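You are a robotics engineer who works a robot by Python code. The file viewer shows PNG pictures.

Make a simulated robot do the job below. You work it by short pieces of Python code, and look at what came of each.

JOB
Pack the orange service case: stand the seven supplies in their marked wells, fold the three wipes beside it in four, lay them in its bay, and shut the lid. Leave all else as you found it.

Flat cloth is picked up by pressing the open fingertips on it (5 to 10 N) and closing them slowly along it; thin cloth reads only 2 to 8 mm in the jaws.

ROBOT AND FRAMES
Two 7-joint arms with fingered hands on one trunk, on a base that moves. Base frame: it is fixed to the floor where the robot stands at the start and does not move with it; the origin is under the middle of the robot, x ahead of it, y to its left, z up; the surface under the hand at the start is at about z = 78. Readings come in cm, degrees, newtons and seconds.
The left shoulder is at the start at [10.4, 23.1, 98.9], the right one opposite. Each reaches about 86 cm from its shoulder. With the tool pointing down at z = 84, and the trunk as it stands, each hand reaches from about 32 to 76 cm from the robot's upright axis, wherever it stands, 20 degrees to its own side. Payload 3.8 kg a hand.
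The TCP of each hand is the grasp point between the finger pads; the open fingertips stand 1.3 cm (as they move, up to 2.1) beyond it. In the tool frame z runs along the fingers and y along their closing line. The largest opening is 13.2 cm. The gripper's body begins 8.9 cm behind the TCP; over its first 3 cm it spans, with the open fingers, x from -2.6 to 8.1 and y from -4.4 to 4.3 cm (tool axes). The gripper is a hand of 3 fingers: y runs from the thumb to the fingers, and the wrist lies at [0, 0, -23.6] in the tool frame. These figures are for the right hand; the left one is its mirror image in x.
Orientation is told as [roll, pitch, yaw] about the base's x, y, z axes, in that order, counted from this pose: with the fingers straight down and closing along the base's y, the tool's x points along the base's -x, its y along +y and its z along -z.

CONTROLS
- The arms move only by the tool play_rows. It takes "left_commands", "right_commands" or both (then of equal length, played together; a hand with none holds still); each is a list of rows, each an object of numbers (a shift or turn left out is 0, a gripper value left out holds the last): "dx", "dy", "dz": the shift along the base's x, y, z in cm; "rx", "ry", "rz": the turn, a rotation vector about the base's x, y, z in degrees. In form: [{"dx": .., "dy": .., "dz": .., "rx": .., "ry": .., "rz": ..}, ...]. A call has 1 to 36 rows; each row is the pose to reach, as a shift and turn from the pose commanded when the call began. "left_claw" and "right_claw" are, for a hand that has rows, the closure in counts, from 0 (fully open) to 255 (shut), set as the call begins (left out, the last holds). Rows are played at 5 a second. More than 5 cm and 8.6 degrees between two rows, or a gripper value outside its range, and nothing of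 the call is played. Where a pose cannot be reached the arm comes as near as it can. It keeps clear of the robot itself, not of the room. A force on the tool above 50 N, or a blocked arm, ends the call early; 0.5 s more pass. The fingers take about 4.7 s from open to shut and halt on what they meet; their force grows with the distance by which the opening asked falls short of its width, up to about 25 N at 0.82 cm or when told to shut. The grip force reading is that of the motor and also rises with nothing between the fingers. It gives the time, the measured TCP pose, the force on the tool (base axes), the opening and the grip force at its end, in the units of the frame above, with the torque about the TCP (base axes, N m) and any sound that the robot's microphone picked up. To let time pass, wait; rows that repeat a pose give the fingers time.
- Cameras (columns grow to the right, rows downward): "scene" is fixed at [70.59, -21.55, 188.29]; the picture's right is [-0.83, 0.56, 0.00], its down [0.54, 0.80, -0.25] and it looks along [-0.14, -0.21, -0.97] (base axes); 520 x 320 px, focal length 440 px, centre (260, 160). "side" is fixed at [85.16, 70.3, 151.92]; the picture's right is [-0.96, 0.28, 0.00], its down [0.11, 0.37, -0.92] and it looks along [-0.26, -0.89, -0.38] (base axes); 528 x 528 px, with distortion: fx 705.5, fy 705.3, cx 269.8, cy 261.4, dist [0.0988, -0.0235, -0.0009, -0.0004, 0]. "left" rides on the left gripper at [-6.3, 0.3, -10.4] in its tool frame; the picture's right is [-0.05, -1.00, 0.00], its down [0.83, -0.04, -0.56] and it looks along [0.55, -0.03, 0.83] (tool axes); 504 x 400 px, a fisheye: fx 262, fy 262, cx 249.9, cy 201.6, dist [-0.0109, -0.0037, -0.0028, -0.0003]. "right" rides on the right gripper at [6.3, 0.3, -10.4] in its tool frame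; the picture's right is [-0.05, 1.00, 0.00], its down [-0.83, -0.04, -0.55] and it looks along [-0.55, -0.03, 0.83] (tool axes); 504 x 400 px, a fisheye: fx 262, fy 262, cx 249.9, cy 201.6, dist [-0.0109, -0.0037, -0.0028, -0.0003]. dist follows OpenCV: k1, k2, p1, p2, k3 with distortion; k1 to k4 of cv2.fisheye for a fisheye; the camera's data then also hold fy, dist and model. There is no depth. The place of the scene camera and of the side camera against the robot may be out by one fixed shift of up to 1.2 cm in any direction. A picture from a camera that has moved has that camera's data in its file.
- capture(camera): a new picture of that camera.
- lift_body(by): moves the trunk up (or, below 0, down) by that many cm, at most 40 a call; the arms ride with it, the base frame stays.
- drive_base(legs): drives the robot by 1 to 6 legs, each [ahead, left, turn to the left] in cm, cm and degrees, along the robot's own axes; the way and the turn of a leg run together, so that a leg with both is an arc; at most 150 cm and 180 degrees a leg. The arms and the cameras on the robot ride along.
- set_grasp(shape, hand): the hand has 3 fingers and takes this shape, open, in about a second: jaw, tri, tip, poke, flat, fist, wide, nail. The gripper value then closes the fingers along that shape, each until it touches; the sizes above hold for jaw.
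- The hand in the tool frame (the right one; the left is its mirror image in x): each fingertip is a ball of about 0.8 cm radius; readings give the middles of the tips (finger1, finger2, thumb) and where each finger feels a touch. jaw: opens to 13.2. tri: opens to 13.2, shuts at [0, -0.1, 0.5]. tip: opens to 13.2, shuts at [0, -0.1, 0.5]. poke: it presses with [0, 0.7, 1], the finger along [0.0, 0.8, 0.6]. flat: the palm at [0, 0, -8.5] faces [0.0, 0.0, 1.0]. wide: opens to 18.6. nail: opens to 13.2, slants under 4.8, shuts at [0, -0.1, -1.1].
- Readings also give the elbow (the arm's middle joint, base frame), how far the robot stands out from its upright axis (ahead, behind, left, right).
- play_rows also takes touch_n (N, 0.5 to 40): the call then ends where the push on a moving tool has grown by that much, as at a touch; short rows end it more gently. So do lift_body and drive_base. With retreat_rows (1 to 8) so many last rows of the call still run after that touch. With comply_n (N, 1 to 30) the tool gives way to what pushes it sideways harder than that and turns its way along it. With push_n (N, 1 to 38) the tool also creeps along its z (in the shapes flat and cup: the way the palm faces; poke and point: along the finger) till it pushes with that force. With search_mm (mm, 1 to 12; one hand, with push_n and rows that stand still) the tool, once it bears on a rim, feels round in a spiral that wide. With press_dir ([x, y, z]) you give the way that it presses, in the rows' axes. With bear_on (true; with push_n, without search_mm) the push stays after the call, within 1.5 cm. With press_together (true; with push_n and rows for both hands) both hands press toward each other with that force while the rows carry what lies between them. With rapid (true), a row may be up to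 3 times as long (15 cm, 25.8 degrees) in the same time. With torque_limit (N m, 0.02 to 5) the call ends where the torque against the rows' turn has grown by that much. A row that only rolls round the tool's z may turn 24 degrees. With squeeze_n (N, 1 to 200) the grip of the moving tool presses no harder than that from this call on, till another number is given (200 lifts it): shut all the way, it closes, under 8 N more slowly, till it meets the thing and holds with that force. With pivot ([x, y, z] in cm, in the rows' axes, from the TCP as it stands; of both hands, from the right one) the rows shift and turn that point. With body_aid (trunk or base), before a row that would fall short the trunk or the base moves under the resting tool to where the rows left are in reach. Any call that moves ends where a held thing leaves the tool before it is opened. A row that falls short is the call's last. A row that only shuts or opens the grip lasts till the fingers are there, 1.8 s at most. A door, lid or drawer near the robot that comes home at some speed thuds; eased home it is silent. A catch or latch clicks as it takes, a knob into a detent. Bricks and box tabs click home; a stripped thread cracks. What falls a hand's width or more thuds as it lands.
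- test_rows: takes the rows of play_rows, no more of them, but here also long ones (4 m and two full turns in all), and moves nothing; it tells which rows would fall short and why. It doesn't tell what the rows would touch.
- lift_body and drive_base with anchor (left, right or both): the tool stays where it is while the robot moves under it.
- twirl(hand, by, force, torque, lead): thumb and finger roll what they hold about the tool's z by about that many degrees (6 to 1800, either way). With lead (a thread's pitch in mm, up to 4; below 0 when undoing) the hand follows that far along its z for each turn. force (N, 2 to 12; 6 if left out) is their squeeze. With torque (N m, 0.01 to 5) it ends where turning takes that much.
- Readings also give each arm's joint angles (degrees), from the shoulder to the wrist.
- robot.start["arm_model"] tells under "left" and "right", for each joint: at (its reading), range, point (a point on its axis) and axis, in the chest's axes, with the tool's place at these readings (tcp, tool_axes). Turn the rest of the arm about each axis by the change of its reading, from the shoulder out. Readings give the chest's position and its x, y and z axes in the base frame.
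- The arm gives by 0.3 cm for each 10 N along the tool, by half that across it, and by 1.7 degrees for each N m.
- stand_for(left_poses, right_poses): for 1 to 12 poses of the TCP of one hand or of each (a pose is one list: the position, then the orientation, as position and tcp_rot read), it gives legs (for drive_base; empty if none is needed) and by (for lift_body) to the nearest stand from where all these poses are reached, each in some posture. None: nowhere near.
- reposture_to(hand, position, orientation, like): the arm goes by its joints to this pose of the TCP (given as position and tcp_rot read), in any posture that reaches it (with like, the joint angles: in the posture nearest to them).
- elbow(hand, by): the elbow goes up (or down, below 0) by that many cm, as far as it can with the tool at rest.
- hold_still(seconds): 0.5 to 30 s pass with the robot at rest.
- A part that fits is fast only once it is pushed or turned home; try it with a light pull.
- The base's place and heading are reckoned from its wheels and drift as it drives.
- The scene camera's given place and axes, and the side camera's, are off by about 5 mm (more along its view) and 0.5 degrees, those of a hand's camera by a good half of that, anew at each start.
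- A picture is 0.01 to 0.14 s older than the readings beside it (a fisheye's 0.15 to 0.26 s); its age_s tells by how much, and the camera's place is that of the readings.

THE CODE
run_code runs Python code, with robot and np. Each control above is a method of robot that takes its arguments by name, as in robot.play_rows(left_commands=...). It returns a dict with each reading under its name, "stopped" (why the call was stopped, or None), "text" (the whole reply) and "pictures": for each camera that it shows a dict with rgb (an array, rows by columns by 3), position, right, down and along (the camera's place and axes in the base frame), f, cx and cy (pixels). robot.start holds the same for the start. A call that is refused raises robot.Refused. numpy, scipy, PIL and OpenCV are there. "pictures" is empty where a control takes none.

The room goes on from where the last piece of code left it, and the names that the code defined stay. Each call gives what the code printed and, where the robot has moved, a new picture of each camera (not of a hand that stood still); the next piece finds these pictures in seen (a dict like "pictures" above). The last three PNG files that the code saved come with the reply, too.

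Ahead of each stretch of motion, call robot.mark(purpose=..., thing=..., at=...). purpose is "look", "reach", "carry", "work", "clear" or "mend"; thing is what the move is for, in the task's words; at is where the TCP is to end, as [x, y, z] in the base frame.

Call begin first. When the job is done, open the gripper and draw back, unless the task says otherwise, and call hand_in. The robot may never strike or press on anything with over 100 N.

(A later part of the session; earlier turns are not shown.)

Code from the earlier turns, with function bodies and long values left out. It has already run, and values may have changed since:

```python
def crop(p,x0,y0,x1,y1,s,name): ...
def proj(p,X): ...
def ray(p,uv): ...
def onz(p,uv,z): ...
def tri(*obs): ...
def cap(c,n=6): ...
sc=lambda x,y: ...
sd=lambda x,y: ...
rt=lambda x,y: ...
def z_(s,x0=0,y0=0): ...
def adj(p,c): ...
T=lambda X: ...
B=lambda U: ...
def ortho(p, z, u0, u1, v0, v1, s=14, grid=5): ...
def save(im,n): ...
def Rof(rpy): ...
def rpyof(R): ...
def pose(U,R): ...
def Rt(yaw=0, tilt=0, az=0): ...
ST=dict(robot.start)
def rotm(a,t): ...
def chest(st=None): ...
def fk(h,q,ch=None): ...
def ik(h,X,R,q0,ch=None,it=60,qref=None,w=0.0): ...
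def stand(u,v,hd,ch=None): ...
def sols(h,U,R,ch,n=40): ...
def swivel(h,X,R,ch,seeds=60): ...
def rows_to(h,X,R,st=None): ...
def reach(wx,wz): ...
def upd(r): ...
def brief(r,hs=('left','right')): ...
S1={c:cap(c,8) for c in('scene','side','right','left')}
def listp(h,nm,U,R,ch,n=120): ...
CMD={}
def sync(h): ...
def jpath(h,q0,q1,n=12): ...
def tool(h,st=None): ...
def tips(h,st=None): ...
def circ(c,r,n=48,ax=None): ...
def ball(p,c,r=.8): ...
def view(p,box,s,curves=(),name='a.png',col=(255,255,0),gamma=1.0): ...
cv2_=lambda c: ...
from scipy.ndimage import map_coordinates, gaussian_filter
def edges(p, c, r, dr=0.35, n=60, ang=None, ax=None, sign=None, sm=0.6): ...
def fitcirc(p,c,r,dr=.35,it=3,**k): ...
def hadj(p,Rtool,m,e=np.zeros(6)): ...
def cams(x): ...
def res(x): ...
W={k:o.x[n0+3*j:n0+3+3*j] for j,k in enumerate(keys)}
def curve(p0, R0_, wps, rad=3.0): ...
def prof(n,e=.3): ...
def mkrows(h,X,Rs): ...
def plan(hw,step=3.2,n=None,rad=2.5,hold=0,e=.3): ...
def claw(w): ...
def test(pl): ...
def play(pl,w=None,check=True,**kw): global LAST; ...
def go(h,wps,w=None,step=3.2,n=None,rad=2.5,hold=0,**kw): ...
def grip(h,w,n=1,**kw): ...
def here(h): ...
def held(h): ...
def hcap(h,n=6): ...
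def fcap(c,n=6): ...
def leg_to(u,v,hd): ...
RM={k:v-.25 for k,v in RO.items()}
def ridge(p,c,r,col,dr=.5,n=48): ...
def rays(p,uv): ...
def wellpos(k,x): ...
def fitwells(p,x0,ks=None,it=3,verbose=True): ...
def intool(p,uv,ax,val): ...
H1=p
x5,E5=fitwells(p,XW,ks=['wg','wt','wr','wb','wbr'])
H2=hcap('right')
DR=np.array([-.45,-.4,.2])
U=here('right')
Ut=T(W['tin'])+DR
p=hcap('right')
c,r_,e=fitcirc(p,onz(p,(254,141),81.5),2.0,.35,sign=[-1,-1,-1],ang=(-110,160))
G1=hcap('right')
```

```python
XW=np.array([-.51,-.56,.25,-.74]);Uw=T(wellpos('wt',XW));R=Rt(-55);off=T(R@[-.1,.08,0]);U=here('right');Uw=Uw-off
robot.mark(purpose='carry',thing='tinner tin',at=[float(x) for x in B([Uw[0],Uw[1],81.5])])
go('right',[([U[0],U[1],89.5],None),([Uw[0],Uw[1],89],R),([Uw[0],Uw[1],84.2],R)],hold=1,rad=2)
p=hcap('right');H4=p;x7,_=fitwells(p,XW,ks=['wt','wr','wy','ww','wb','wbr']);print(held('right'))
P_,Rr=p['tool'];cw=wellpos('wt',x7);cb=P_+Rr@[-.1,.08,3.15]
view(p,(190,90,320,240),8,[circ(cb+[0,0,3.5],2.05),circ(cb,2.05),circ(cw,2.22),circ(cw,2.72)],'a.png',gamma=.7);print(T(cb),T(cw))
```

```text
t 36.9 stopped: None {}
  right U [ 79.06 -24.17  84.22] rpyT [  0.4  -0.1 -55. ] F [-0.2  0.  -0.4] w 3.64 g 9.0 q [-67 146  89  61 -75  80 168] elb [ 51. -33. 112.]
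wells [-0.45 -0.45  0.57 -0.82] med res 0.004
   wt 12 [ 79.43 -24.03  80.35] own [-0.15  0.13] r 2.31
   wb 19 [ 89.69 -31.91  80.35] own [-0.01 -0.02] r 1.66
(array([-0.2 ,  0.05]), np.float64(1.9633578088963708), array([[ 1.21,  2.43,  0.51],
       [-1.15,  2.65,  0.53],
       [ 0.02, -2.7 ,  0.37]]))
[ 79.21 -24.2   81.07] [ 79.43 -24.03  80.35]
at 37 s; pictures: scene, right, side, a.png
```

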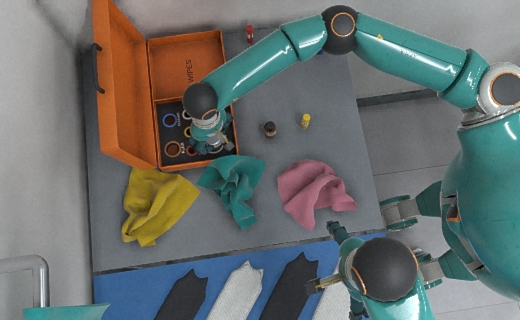

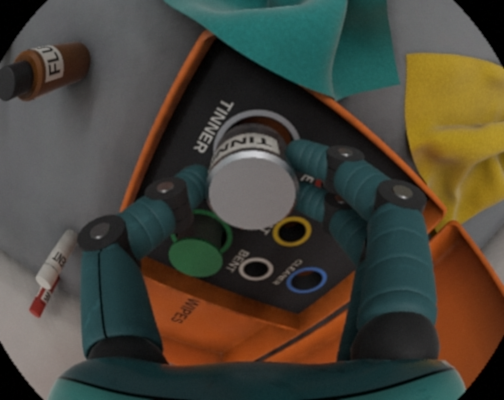

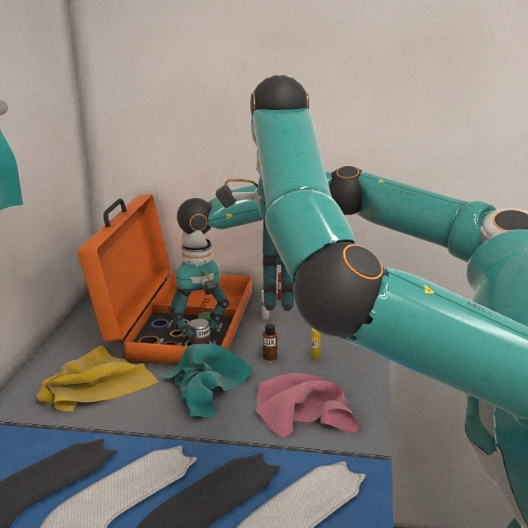

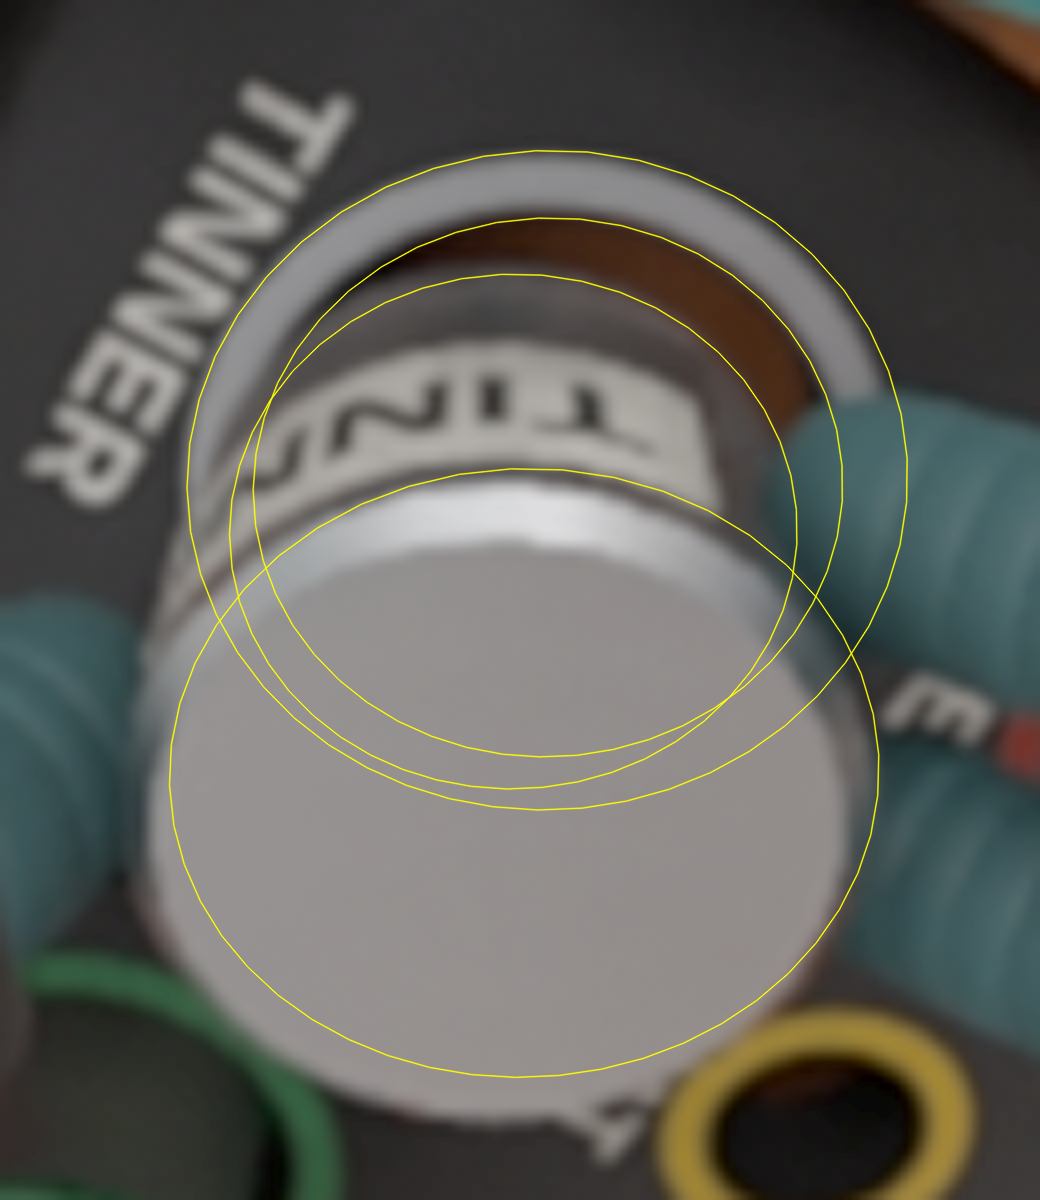

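```python
def ridge(p,c,r,col,dr=.5,n=48):
    im=p['rgb'].astype(float);rs=np.linspace(r-dr,r+dr,31);out=[];col=np.array(col,float);cn=col/col.sum();cand=[]
    for t in np.linspace(0,2*np.pi,n,endpoint=False):
        d=B([np.cos(t),np.sin(t),0]);X=np.array(c)+np.outer(rs,d);uv=proj(p,X)
        if uv.min()<1 or uv[:,0].max()>im.shape[1]-2 or uv[:,1].max()>im.shape[0]-2: continue
        v=np.stack([map_coordinates(im[...,k],[uv[:,1],uv[:,0]],order=3,prefilter=False) for k in range(3)],1)
        L=v@np.array([.4,.45,.15]);i=np.argmax(L);base=max(L[-1],L[0])
        if i<4 or i>26 or L[i]<1.3*base or L[i]-base<12 or np.abs(v[i]/v[i].sum()-cn).max()>.06: continue
        wg=np.clip(L-(base+.35*(L[i]-base)),0,None);out.append(proj(p,np.array(c)+d*(wg@rs/wg.sum()))[0])
    return np.array(out).reshape(-1,2)
x7,_=fitwells(H4,XW,ks=['wt','wy','ww','wb','wg']);fitwells(H1,XW);fitwells(H2,XW)
print(ST['right_joint angles'])
q0=ST['right_joint angles'];pf,Rf,_,_=fk('right',q0);dp=pf-tool('right')[0]
for tl in(0,1,1.5,2,3):
    R=Rt(-55,tl,10);X=B([79.4,-24.08,78.4])-R@[-.05,-.07,3.15]
    q,e=ik('right',X+dp,R,q0,it=200);print(tl,q,e)
```

```text
wells [-0.48 -0.44  0.58 -0.62] med res 0.011
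   wt 17 [ 79.39 -24.04  80.36] own [-0.04  0.13] r 2.36
   wy 40 [ 84.94 -27.98  80.36] own [-0.02  0.  ] r 1.25
   ww 47 [ 84.87 -32.85  80.36] own [0.   0.01] r 1.25
   wb 41 [ 89.67 -31.89  80.36] own [ 0.01 -0.01] r 1.66
   wg 13 [ 79.31 -31.79  80.36] own [0.01 0.  ] r 2.2
wells [-0.5  -0.55  0.17 -0.77] med res 0.012
   wg 17 [ 79.27 -31.89  79.96] own [ 0.03 -0.04] r 2.23
   wt 43 [ 79.37 -24.14  79.96] own [ 0.01 -0.01] r 2.5
   wb 20 [ 89.64 -32.01  79.96] own [-0.04 -0.01] r 1.65
   wbr 21 [ 89.73 -24.25  79.96] own [-0.01  0.  ] r 1.9
   ww 17 [ 84.83 -32.97  79.96] own [ 0.01 -0.01] r 1.22
   wr 39 [ 84.95 -23.22  79.96] own [0.   0.01] r 1.26
wells [-0.53 -0.58  0.47 -0.74] med res 0.014
   wg 11 [ 79.25 -31.92  80.25] own [ 0.04 -0.02] r 2.22
   wt 42 [ 79.35 -24.17  80.25] own [ 0.01 -0.01] r 2.49
   wb 21 [ 89.62 -32.03  80.25] own [-0.03 -0.01] r 1.64
   wbr 27 [ 89.71 -24.27  80.25] own [0.   0.01] r 1.9
   ww 47 [ 84.81 -32.99  80.25] own [-0.01  0.  ] r 1.24
   wr 39 [ 84.93 -23.24  80.25] own [0.01 0.01] r 1.26
[-67.3, 146.5, 88.7, 60.6, -75.1, 80.5, 168.5]
0 [-66.   146.5   81.23  62.41 -71.51  73.87 168.61] 0.7016434032195961
1 [-66.   146.5   81.18  62.56 -71.71  73.45 168.79] 0.4064873131749863
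1.5 [-66.   146.5   81.15  62.63 -71.81  73.24 168.88] 0.2590811184307444
2 [-66.   146.89  81.07  62.05 -71.73  73.33 168.69] 0.0001436605571633823
3 [-66.   145.88  81.15  63.92 -72.42  72.09 169.64] 0.00012401599964749008
at 37 s; pictures: none, as the robot has not moved
```

```python
ft=np.array([-.05,-.07,3.15]);R=Rt(-55,1.7,10)
tg=lambda z:np.array([79.40,-24.05,z])-T(R@ft)
r=go('right',[(tg(80.9),R),(tg(77.8),R)],n=10,rad=.2,touch_n=3)
print(held('right'))
```

```text
t 39.3 stopped: stopped in row 9 (right hand): the force on the tool changed by as much as was asked; the commanded pose now lies on the row's line, as far along as the tool got {}
  right U [ 79.2  -24.04  81.74] rpyT [  1.7  -0.7 -55.1] F [0.1 0.  1.5] w 3.46 g 10.1 q [-66 147  82  62 -72  74 169] elb [ 51. -33. 112.]
(array([-0.18,  0.06]), np.float64(1.9662742638930617), array([[ 1.21,  2.45,  0.52],
       [-1.15,  2.65,  0.53],
       [ 0.02, -2.7 ,  0.37]]))
at 39 s; pictures: scene, right, side
```

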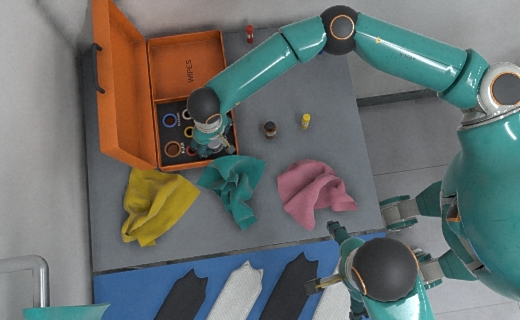

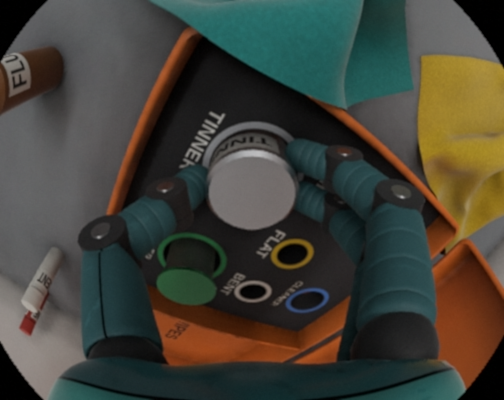

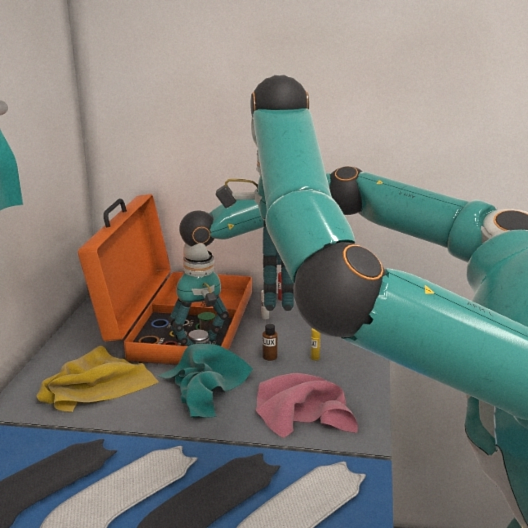

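```python
ch=chest()
Uf=T(W['flux'])+DR;Ub=T(W['blue'])+DR;print(Uf,Ub)
Rfl=Rt(0,7,-5);Rbl=Rt(0,10,-12)
listp('right','flux',[Uf[0],Uf[1],89],Rfl,ch)
listp('right','wbr',[89.7,-24.2,88],Rfl,ch)
listp('right','blue',[Ub[0],Ub[1],89],Rbl,ch)
listp('right','wb',[89.65,-32,88],Rbl,ch)
q0,e=ik('right',B([77,-24,89]),Rt(-50,2,0),ST['right_joint angles']);print(q0,e)
q,e=ik('right',B([Uf[0],Uf[1],89]),Rfl,[110,85,-75,115,-80,85,130]);print(q,e);jpath('right',q0,q)
```

```text
[ 64.55 -25.16  84.76] [ 47.51 -46.62  84.71]
flux 51
    [  51.   75.    1.  117. -100.  113.  138.] [ 43. -44.  99.] 2
    [113.  -9.  84. 120.  99. 108.  14.] [ 53.   2. 102.] 7
    [121.  -9.  93. 120.  95. 100.  13.] [ 53.   3. 106.] 14
    [ 59.  95. -21. 118. -87.  92. 140.] [ 41. -46. 109.] 23
    [ 69.  99. -34. 118. -85.  86. 140.] [ 40. -46. 112.] 26
    [ 92. 103. -61. 119. -83.  81. 139.] [ 40. -45. 114.] 25
    [ 131.  104. -104.  120.  -83.   76.  138.] [ 40. -45. 117.] 24
    [-10. 122.  33. 113. -73.  68. 135.] [ 39. -43. 120.] 25
    [152.   3. 128. 119.  78.  65.  16.] [ 50.   1. 123.] 18
    [  6. 133.  10. 114. -63.  56. 130.] [ 39. -39. 125.] 14
    [160.  11. 137. 119.  69.  53.  20.] [ 49.  -3. 128.] 10
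    [166.  18. 144. 118.  61.  44.  26.] [ 48.  -6. 131.] 3
wbr 36
    [  98.   45.  -14.   36. -142.  102.   94.] [ 58. -24. 104.] 13
    [114.  23.  83.  37. 113.  94.  65.] [ 59. -14. 107.] 21
    [111.  57. -75.  37. -88.  86. 102.] [ 57. -27. 110.] 29
    [127.  26. 127.  36.  68.  79.  65.] [ 59. -14. 113.] 20
blue 24
    [-12.  61.  69. 123. -99. 114. 100.] [ 18. -48.  96.] 1
    [-26.  65.  71. 122. -94. 102. 101.] [ 16. -49. 102.] 13
    [106.  33.  94. 125.  97. 110. -35.] [ 59. -21. 104.] 5
    [-41.  68.  75. 122. -89.  90. 101.] [ 14. -49. 107.] 22
    [-50.  69.  78. 122. -86.  83. 101.] [ 14. -48. 111.] 16
    [-64.  71.  83. 122. -82.  74. 100.] [ 14. -48. 115.] 2
    [138.  39. 105. 124.  83.  75. -35.] [ 56. -20. 121.] 20
    [149.  42. 108. 124.  78.  64. -33.] [ 53. -21. 126.] 20
    [165.  47. 111. 124.  68.  47. -27.] [ 48. -24. 132.] 5
wb 34
    [  95.   45.    9.   35. -164.  101.   81.] [ 57. -26. 103.] 0
    [108.  30.  73.  35. 125.  94.  61.] [ 59. -19. 106.] 21
    [105.  62. -62.  35. -98.  86.  94.] [ 56. -30. 109.] 29
    [114.  64. -90.  36. -77.  79.  94.] [ 56. -30. 111.] 34
    [128.  37. 140.  35.  53.  72.  61.] [ 58. -19. 114.] 7
[-58.   140.44  82.88  70.61 -72.81  81.62 168.05] 0.00021585762413730373
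[105.75 103.6  -76.15 119.54 -82.92  79.05 138.88] 6.538168226149311e-05
  tcp [ 77. -24.  89.] z [ 0.  0. -1.] elb [ 49. -35. 115.] wr [ 76. -24. 113.]
  tcp [ 77. -28.  94.] z [ 0.1 -0.1 -1. ] elb [ 47. -36. 119.] wr [ 74. -25. 117.]
  tcp [ 76. -32.  97.] z [ 0.2 -0.2 -1. ] elb [ 44. -38. 121.] wr [ 72. -27. 120.]
  tcp [ 74. -36.  99.] z [ 0.2 -0.3 -0.9] elb [ 41. -39. 123.] wr [ 70. -30. 122.]
  tcp [ 72. -39. 100.] z [ 0.2 -0.3 -0.9] elb [ 39. -41. 123.] wr [ 67. -32. 122.]
  tcp [ 70. -41. 100.] z [ 0.2 -0.3 -0.9] elb [ 36. -43. 122.] wr [ 65. -35. 122.]
  tcp [ 68. -41.  98.] z [ 0.2 -0.2 -1. ] elb [ 35. -44. 121.] wr [ 64. -36. 120.]
  tcp [ 67. -40.  95.] z [ 0.2 -0.2 -1. ] elb [ 35. -45. 119.] wr [ 63. -36. 118.]
  tcp [ 67. -37.  93.] z [ 0.2 -0.1 -1. ] elb [ 35. -46. 117.] wr [ 63. -35. 116.]
  tcp [ 66. -34.  91.] z [ 0.2 -0.1 -1. ] elb [ 36. -46. 116.] wr [ 63. -32. 114.]
  tcp [ 66. -29.  90.] z [ 0.1 -0.  -1. ] elb [ 38. -46. 115.] wr [ 62. -29. 113.]
  tcp [ 65. -25.  89.] z [ 0.1 -0.  -1. ] elb [ 40. -45. 115.] wr [ 62. -25. 112.]
at 39 s; pictures: none, as the robot has not moved
```

```python
def repos(h,U,R,like):
    q,e=ik(h,B(U),R,like);ps=pose(U,R);assert e<.2,e
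    r=brief(robot.reposture_to(hand=h,position=ps[:3],orientation=ps[3:],like=[float(x) for x in q]),[h])
    if r['stopped']: sync(h)
    else: CMD[h]=(B(U),R)
    return r
U=here('right')
robot.mark(purpose='clear',thing='tinner tin',at=[float(x) for x in B(U+[0,0,6])])
grip('right',4.9)
go('right',[(U+[-.2,0,2.5],None),([77.5,-24,88],Rt(-50,2,0))],rad=1)
robot.mark(purpose='reach',thing='flux bottle',at=[float(x) for x in B([Uf[0],Uf[1],82.5])])
repos('right',[Uf[0]-.3,Uf[1],88.5],Rfl,[105,103,-76,119,-83,79,139])
p=hcap('right');H5=p;view(p,(150,60,360,260),5,[circ(B(Uf),.9),circ(B([Uf[0],Uf[1],83]),1.5),circ(B([Uf[0],Uf[1],78.1]),1.5)],'a.png')
crop(S1['side'],250,315,290,370,16,'b.png')
```

```text
t 40.8 stopped: None {}
  right U [ 79.2  -24.04  81.75] rpyT [  1.8  -0.7 -55.1] F [ 0.4 -0.   2.2] w 5.12 g 0.1 q [-66 147  82  62 -72  74 169] elb [ 51. -33. 112.]
t 41.8 stopped: None {}
  right U [ 77.63 -23.9   88.01] rpyT [  1.4  -1.1 -49.9] F [-0.  -0.1 -0.2] w 4.73 g 0.0 q [-52 143  70  68 -66  77 165] elb [ 49. -34. 116.]
t 47.5 stopped: None {}
  right U [ 64.22 -25.14  88.5 ] rpyT [-0.6 -7.1  0.1] F [0.  0.  0.1] w 4.73 g 0.0 q [100 104 -71 120 -84  79 139] elb [ 40. -45. 115.]
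at 47 s; pictures: scene, right, side, a.png, b.png
```

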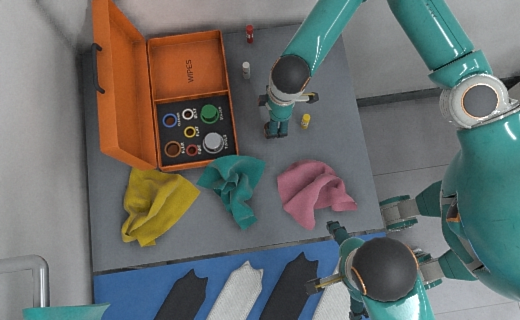

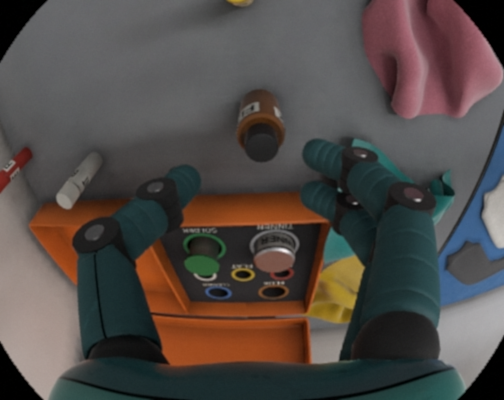

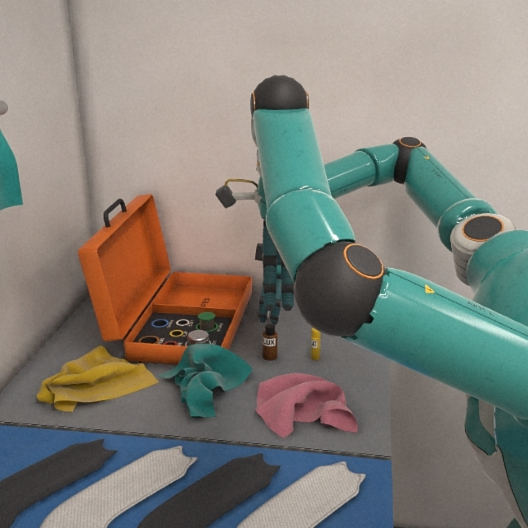

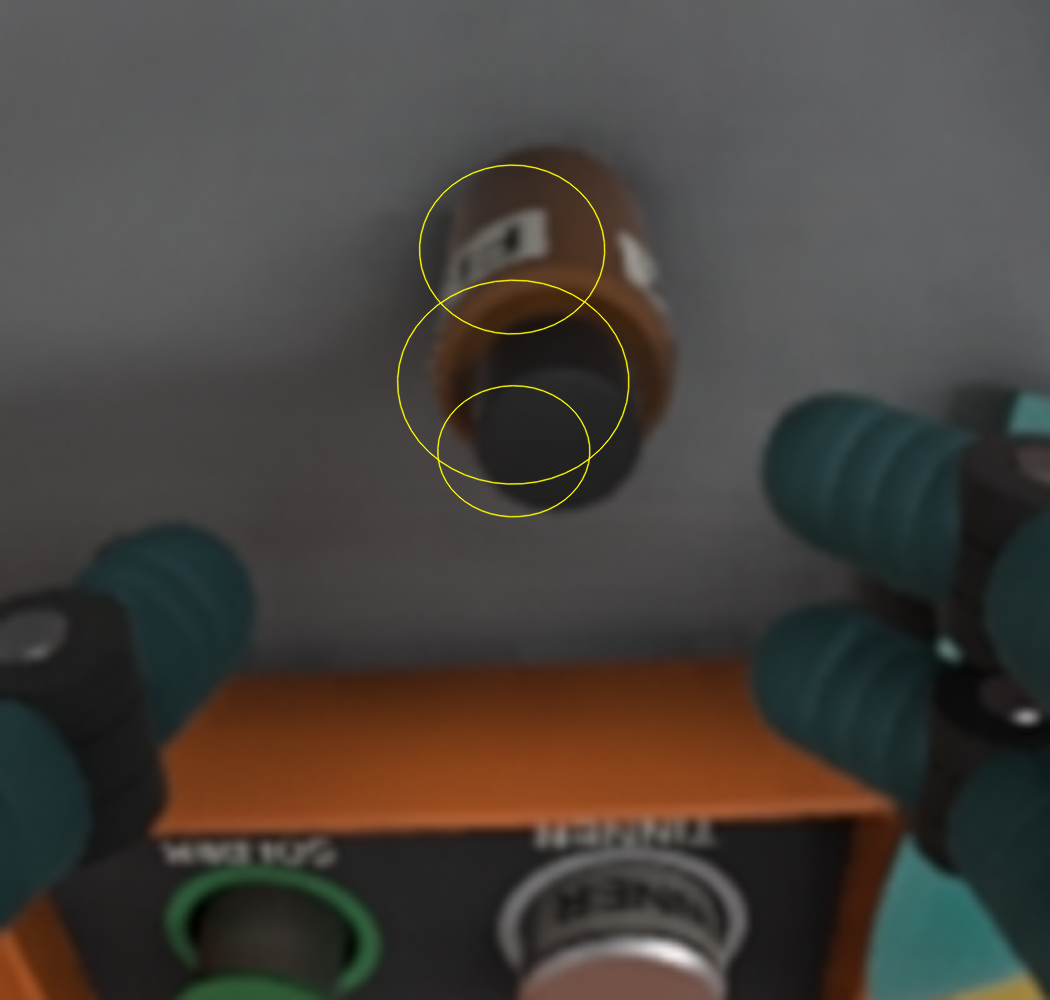

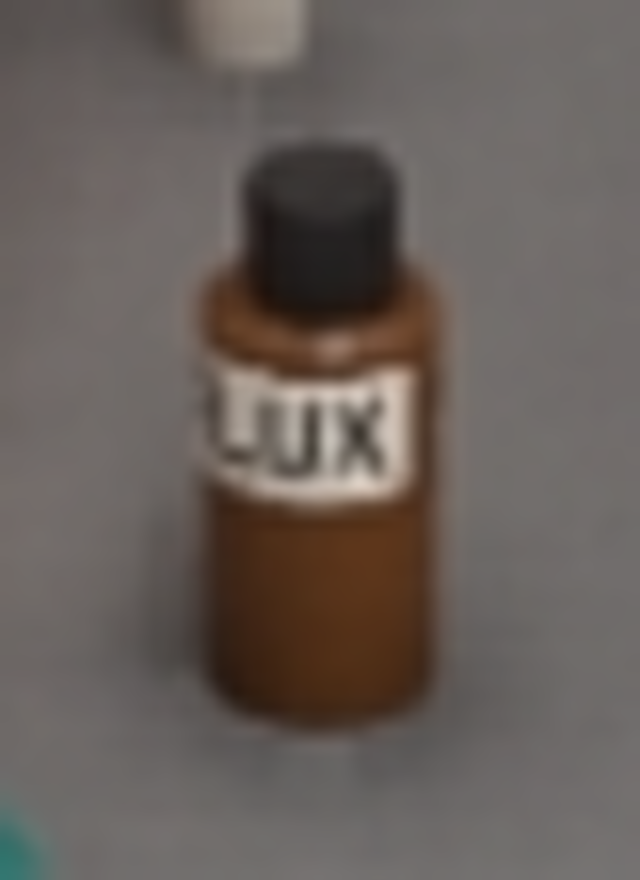

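```python
f5=z_(5,150,60)
for z in(84.7,85,85.3): print(z,T(onz(p,f5(560,440),z)),T(onz(p,f5(549,146),z-6.75))+[1.5,0,0])
Uf=T(onz(p,f5(560,440),85.0))
Ug=np.array([Uf[0],Uf[1],81.9])-T(Rfl@[0,.12,.5])
go('right',[([Ug[0],Ug[1],86.5],None),(Ug,None)],n=7,rad=1)
r=grip('right',0,n=2,squeeze_n=10);print(held('right'))
G2=hcap('right');view(G2,(150,60,360,260),5,[circ(B(Uf),.95),circ(B([Uf[0],Uf[1],78.2]),1.5)],'a.png')
```

```text
84.7 [ 64.44 -24.6   84.7 ] [ 64.31 -24.48  77.95]
85 [ 64.27 -24.6   85.  ] [ 64.22 -24.49  78.25]
85.3 [ 64.1  -24.61  85.3 ] [ 64.13 -24.49  78.55]
t 49.1 stopped: None {}
  right U [ 64.18 -24.72  82.38] rpyT [-0.4 -7.   0. ] F [-0.1 -0.   0.2] w 4.73 g 0.1 q [ 94 101 -74 121 -90  71 143] elb [ 41. -45. 113.]
t 50.7 stopped: None {}
  right U [ 64.19 -24.73  82.41] rpyT [-0.4 -7.   0. ] F [-0.1 -0.2  0.2] w 2.1 g 7.0 q [ 94 101 -74 121 -90  71 142] elb [ 41. -45. 113.]
(array([-0.12,  0.16]), np.float64(1.385400571600014), array([[ 1.2 ,  1.9 ,  0.62],
       [-1.19,  2.07,  0.58],
       [ 0.  , -2.02,  0.4 ]]))
at 51 s; pictures: scene, right, side, a.png
```

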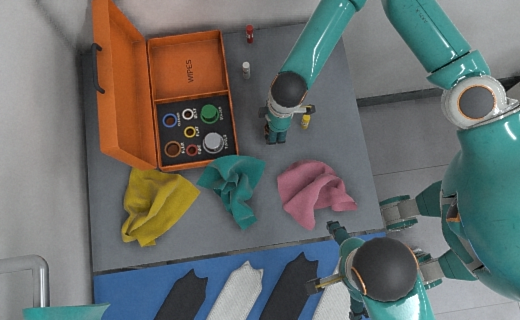

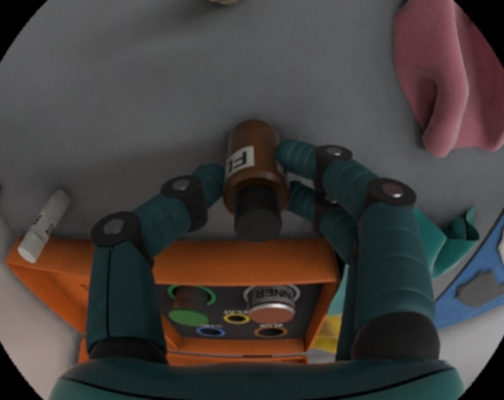

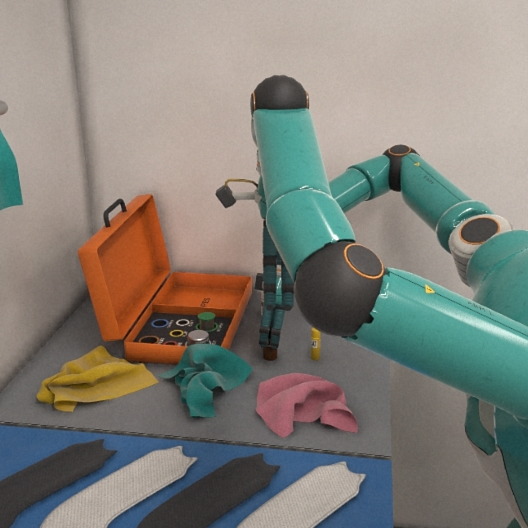

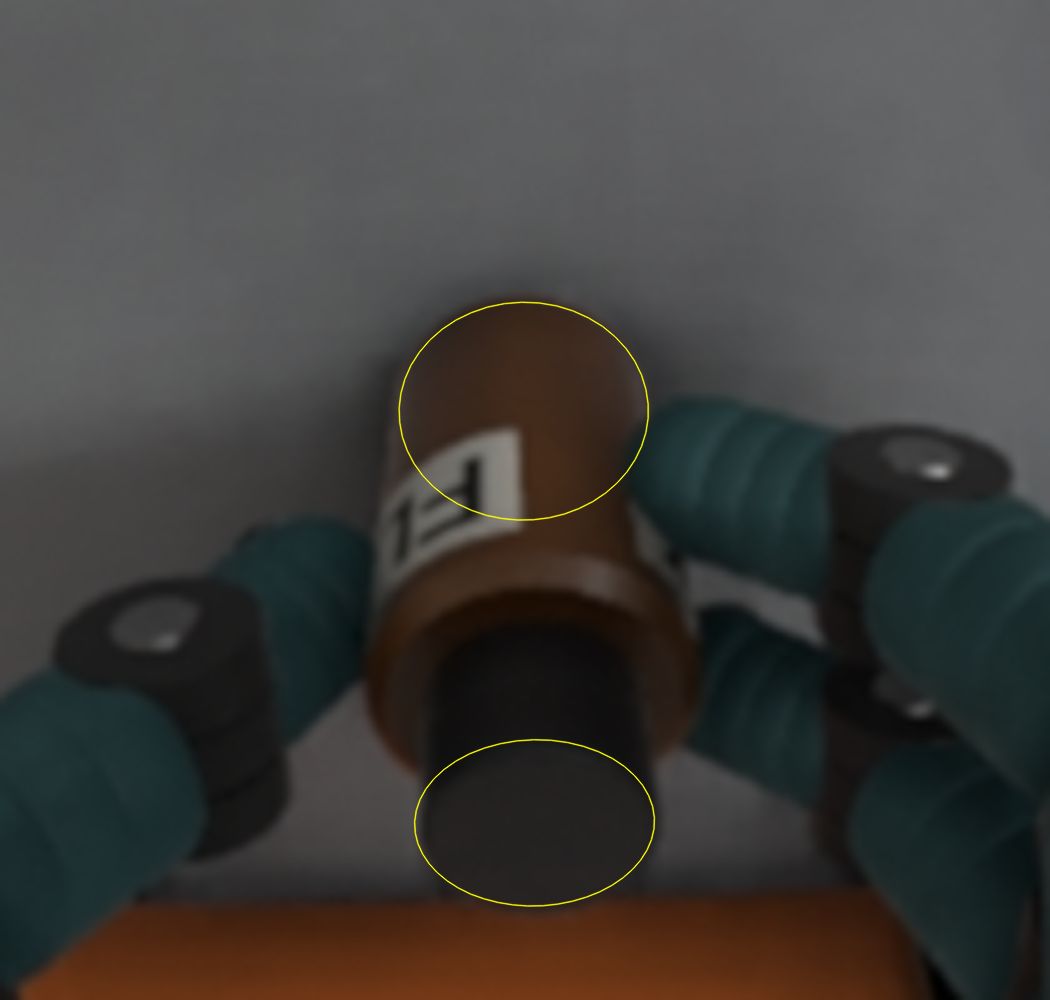

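```python
def tl_(U): P_,Rr=tool('right');return (B(U)-P_)@Rr
FOOT=tl_([Uf[0],Uf[1],78.2]);TOP=tl_(Uf);print(FOOT,TOP)
def carry(k,R,zc,zh=81.2,via=()):
    Uw=T(wellpos(k,XW));U=here('right');off=T(R@FOOT);o0=T(CMD['right'][1]@FOOT)
    robot.mark(purpose='carry',thing=THING,at=[float(x) for x in B(np.r_[Uw[:2],78.6]-off)])
    return go('right',[([U[0],U[1],zc-o0[2]],None)]+list(via)+[(np.r_[Uw[:2],zc]-off,R),(np.r_[Uw[:2],zh]-off,R)],hold=1,rad=1.8)
def hover(k,r,rt,ks=None):
    global p,cw,cb,xw
    p=hcap('right');xw,_=fitwells(p,XW,ks=ks);P_,Rr=p['tool'];cw=wellpos(k,xw);cb=P_+Rr@FOOT;ct=P_+Rr@TOP
    a=view(p,(200,80,310,250),6,[circ(ct,rt),circ(cb,r),circ(cw,RM[k]-.25),circ(cw,RM[k]+.25)],None,gamma=.65)
    b=view(p,(200,80,310,250),6,[],None,gamma=.65);save(np.hstack([a,b]),'a.png');print('foot',T(cb),'well',T(cw),held('right')[:2])
THING='flux bottle';XW=np.array([-.6,-.3,.3,-.7])
carry('wbr',Rfl,84.2);hover('wbr',1.5,.95)
```

```text
[0.43 0.16 4.19] [-0.4   0.11 -2.56]
t 53.9 stopped: None {}
  right U [ 89.55 -24.14  85.41] rpyT [-0.6 -7.   0.1] F [ 0.   0.1 -0.1] w 2.18 g 9.5 q [108  57 -72  39 -91  84 103] elb [ 57. -28. 108.]
wells [-0.09 -0.07  0.5  -0.18] med res 0.014
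   wg 13 [ 79.73 -31.46  80.28] own [ 0.04 -0.01] r 2.2
   wt 6 [ 79.75 -23.71  80.28] own [-0.04 -0.08] r 2.57
   wb 43 [ 90.1  -31.48  80.28] own [-0.   -0.02] r 1.65
   wbr 17 [ 90.11 -23.71  80.28] own [ 0.05 -0.06] r 1.97
   ww 47 [ 85.3  -32.48  80.28] own [0.01 0.02] r 1.25
   wy 44 [ 85.33 -27.6   80.28] own [-0.02 -0.  ] r 1.25
   wr 39 [ 85.32 -22.73  80.28] own [-0.01  0.01] r 1.26
foot [ 89.64 -24.03  81.2 ] well [ 90.11 -23.71  80.28] (array([-0.1 ,  0.17]), np.float64(1.3905208380154852))
at 54 s; pictures: scene, right, side, a.png
```

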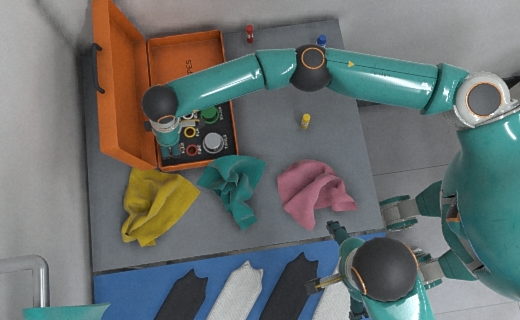

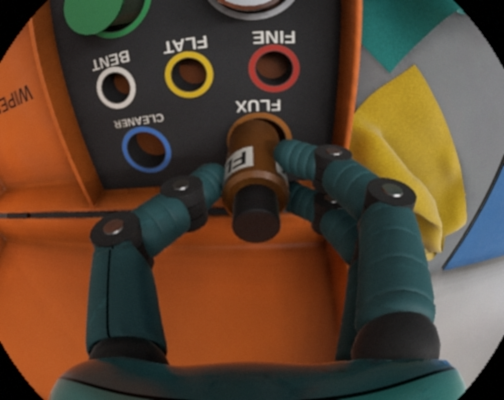

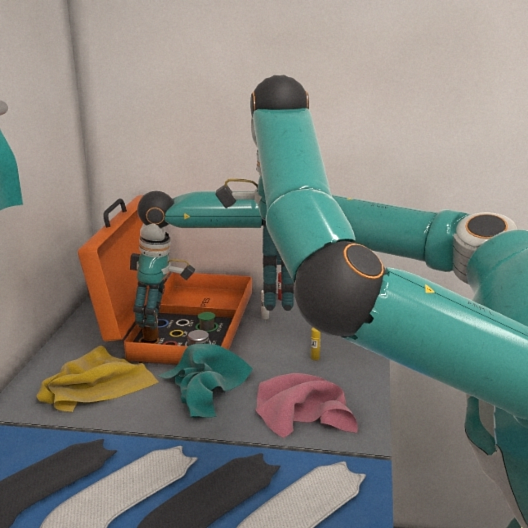

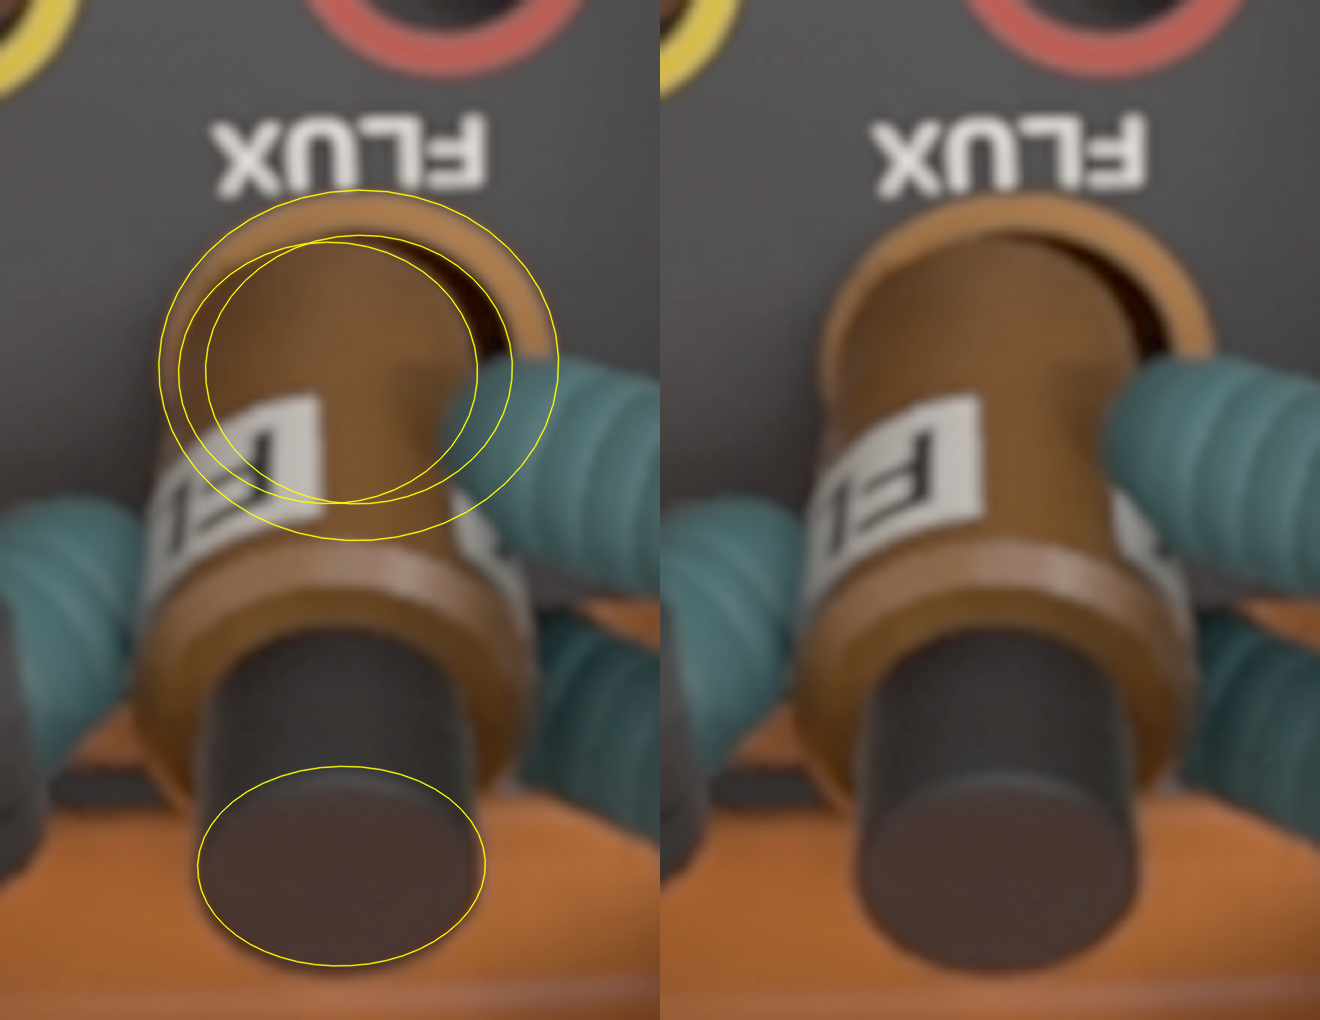

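```python
def insert(d,depth=3.3):
    U=T(ST['right_position'])+np.r_[d,0]
    return go('right',[(U+[0,0,-.25],None),(U+[0,0,-depth],None)],n=10,rad=.2,touch_n=3)
z0=ST['right_position'][2]
r=insert([.52,.32]);print('went down',z0-ST['right_position'][2],held('right')[:2])
```

```text
t 56.2 stopped: stopped in row 9 (right hand): the force on the tool changed by as much as was asked; the commanded pose now lies on the row's line, as far along as the tool got {}
  right U [ 90.02 -23.83  83.05] rpyT [-0.5 -7.1  0.2] F [-1.1  0.2  0.5] w 2.19 g 10.0 q [106  55 -72  36 -91  82 102] elb [ 57. -27. 107.]
went down 2.3599999999999994 (array([-0.22,  0.13]), np.float64(1.3605154714450387))
at 56 s; pictures: scene, right, side
```

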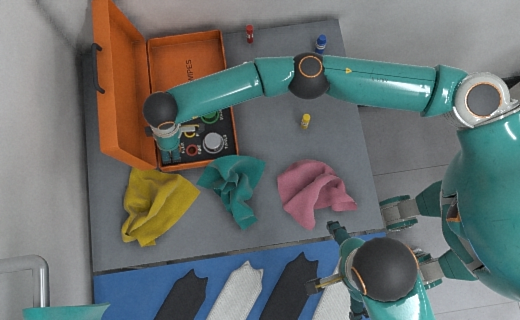

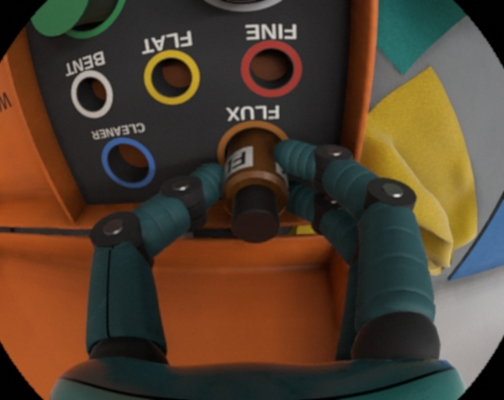

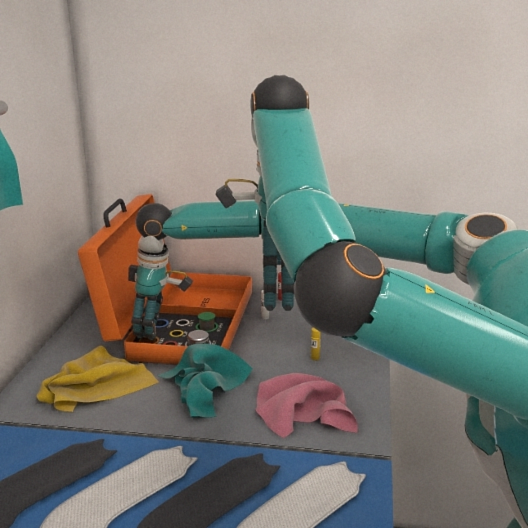

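```python
XW=np.array([-.1,-.08,.45,-.2]);Ub=T(W['blue'])+[-.5,0,.3];U=here('right');Uw=T(wellpos('wb',XW))
for yaw in(0,-25,-50):
    Rp=Rt(yaw,10,yaw-12)
    pl=plan({'right':[(U+[0,0,5],None),([Ub[0],Ub[1],89],Rp),([Ub[0],Ub[1],82.5],Rp)]},n=16)
    print(yaw,test(pl))
    pl=plan({'right':[(U+[0,0,5],None),([Ub[0],Ub[1],89],Rp),([Ub[0],Ub[1],82.5],Rp),([Ub[0],Ub[1],89],Rp),([Uw[0],Uw[1],88],Rt(0,10,-12)),([Uw[0],Uw[1],83],Rt(0,10,-12))]},n=36)
    print(yaw,'all',test(pl))
```

```text
0 True
0 all True
-25 True
-25 all True
-50 True
-50 all True
at 56 s; pictures: scene, side
```

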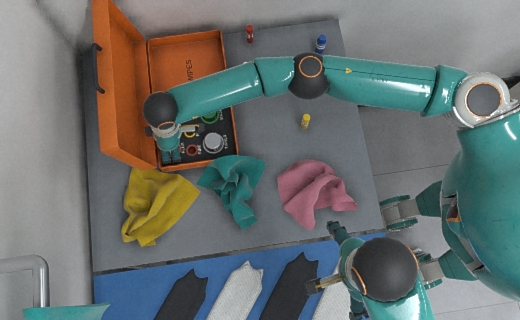

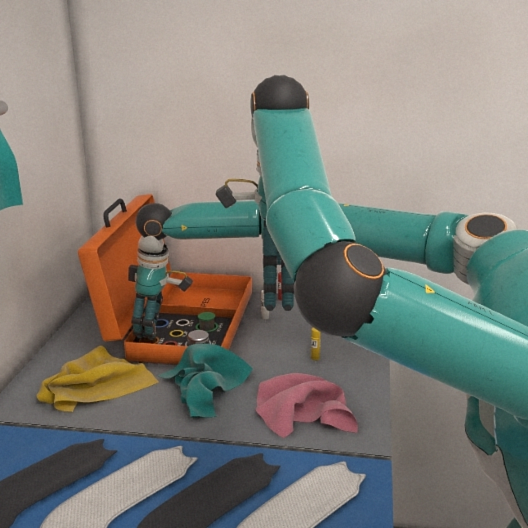

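```python
def release(w):
    U=here('right');robot.mark(purpose='clear',thing=THING,at=[float(x) for x in B(U+[0,0,5])]);grip('right',w)
release(3.9)
THING='blue cleaner bottle';Rp=Rt(-25,10,-37)
robot.mark(purpose='reach',thing=THING,at=[float(x) for x in B([Ub[0],Ub[1],82.5])])
go('right',[(U+[0,0,6],None),([Ub[0]+2,Ub[1]+1,90],Rp),([Ub[0],Ub[1],88],Rp)],rad=2,hold=1)
p=hcap('right');view(p,(150,60,360,260),5,[circ(B(Ub),.8),circ(B([Ub[0],Ub[1],83]),1.25),circ(B([Ub[0],Ub[1],78.1]),1.25)],'a.png')
crop(S1['side'],340,275,380,330,16,'b.png')
```

```text
t 57.4 stopped: None {}
  right U [ 90.04 -23.84  83.03] rpyT [-0.5 -7.1  0.2] F [-0.2  0.1  0. ] w 3.67 g 0.1 q [106  55 -72  35 -91  82 102] elb [ 57. -27. 107.]
t 63.4 stopped: None {}
  right U [ 47.49 -46.2   87.96] rpyT [ -2.   -9.7 -25.2] F [-0.  -0.1  0. ] w 3.67 g 0.1 q [ -16   63   66  126 -101  111  128] elb [ 18. -48.  98.]
at 63 s; pictures: scene, right, side, a.png, b.png
```

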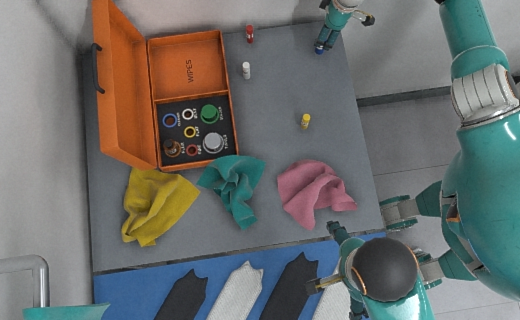

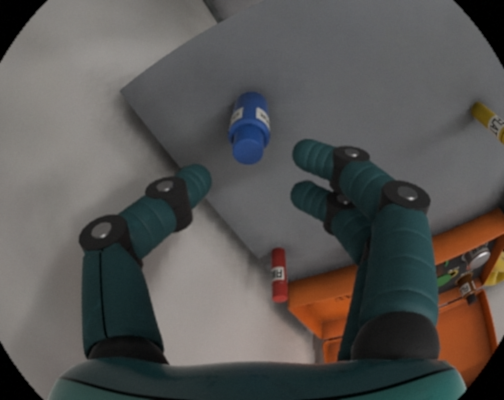

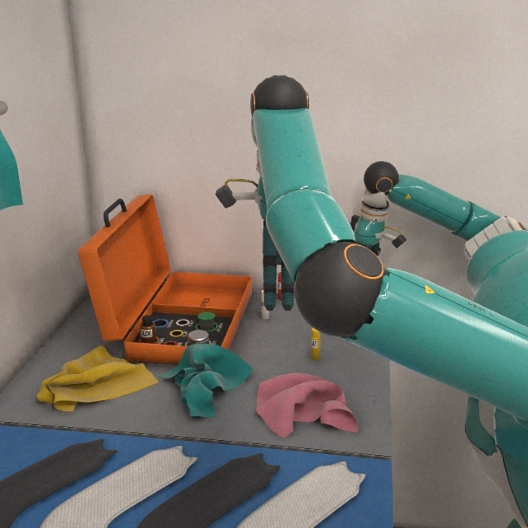

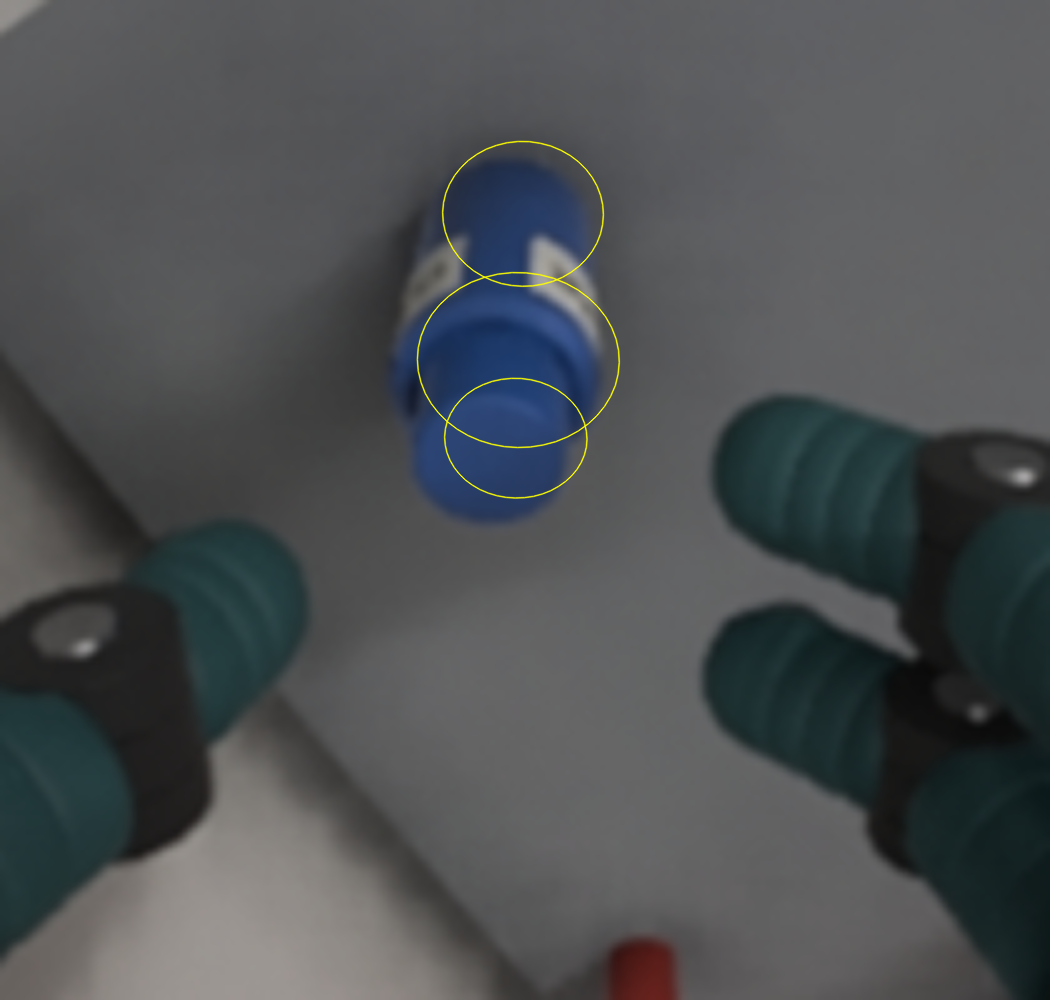

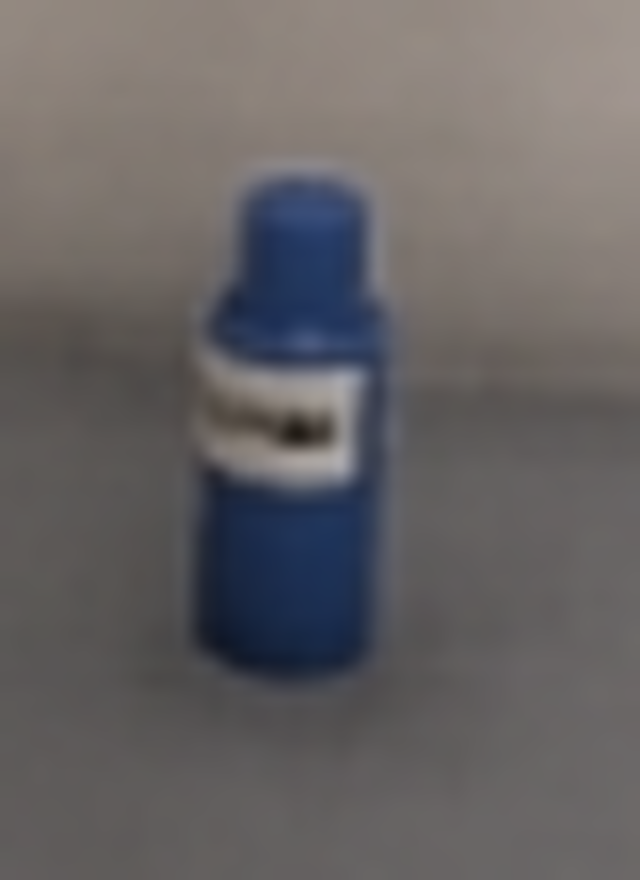

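```python
def locate(top,foot,r,h=6.75):
    dirv=T(p['position'])-T(onz(p,f5(*foot),78.2));dirv[2]=0;dirv/=np.linalg.norm(dirv);best=None
    for z in np.arange(84.2,85.6,.05):
        a=T(onz(p,f5(*top),z));b=T(onz(p,f5(*foot),z-h))-dirv*r;e=np.linalg.norm((a-b)[:2])
        if best is None or e<best[0]: best=(e,a,b)
    print(best);return best[1]
def pick(Ut,zt,R,w,yo,r,rt,h=6.75):
    global FOOT,TOP
    Ug=np.array([Ut[0],Ut[1],zt])-T(R@[0,yo,.5])
    go('right',[([Ug[0],Ug[1],Ut[2]+1.6],R),(Ug,R)],w=w,n=7,rad=1)
    grip('right',0,n=2,squeeze_n=10);print(held('right'))
    FOOT=tl_(Ut-[0,0,h]);TOP=tl_(Ut)
    g=hcap('right');view(g,(150,60,360,260),5,[circ(B(Ut),rt),circ(B(Ut-[0,0,h]),r)],'b.png')
Ub=locate((490,457),(507,158),1.25)
```

```text
(np.float64(0.028441242053616433), array([ 47.65, -46.65,  84.6 ]), array([ 47.63, -46.68,  77.85]))
at 63 s; pictures: none, as the robot has not moved
```

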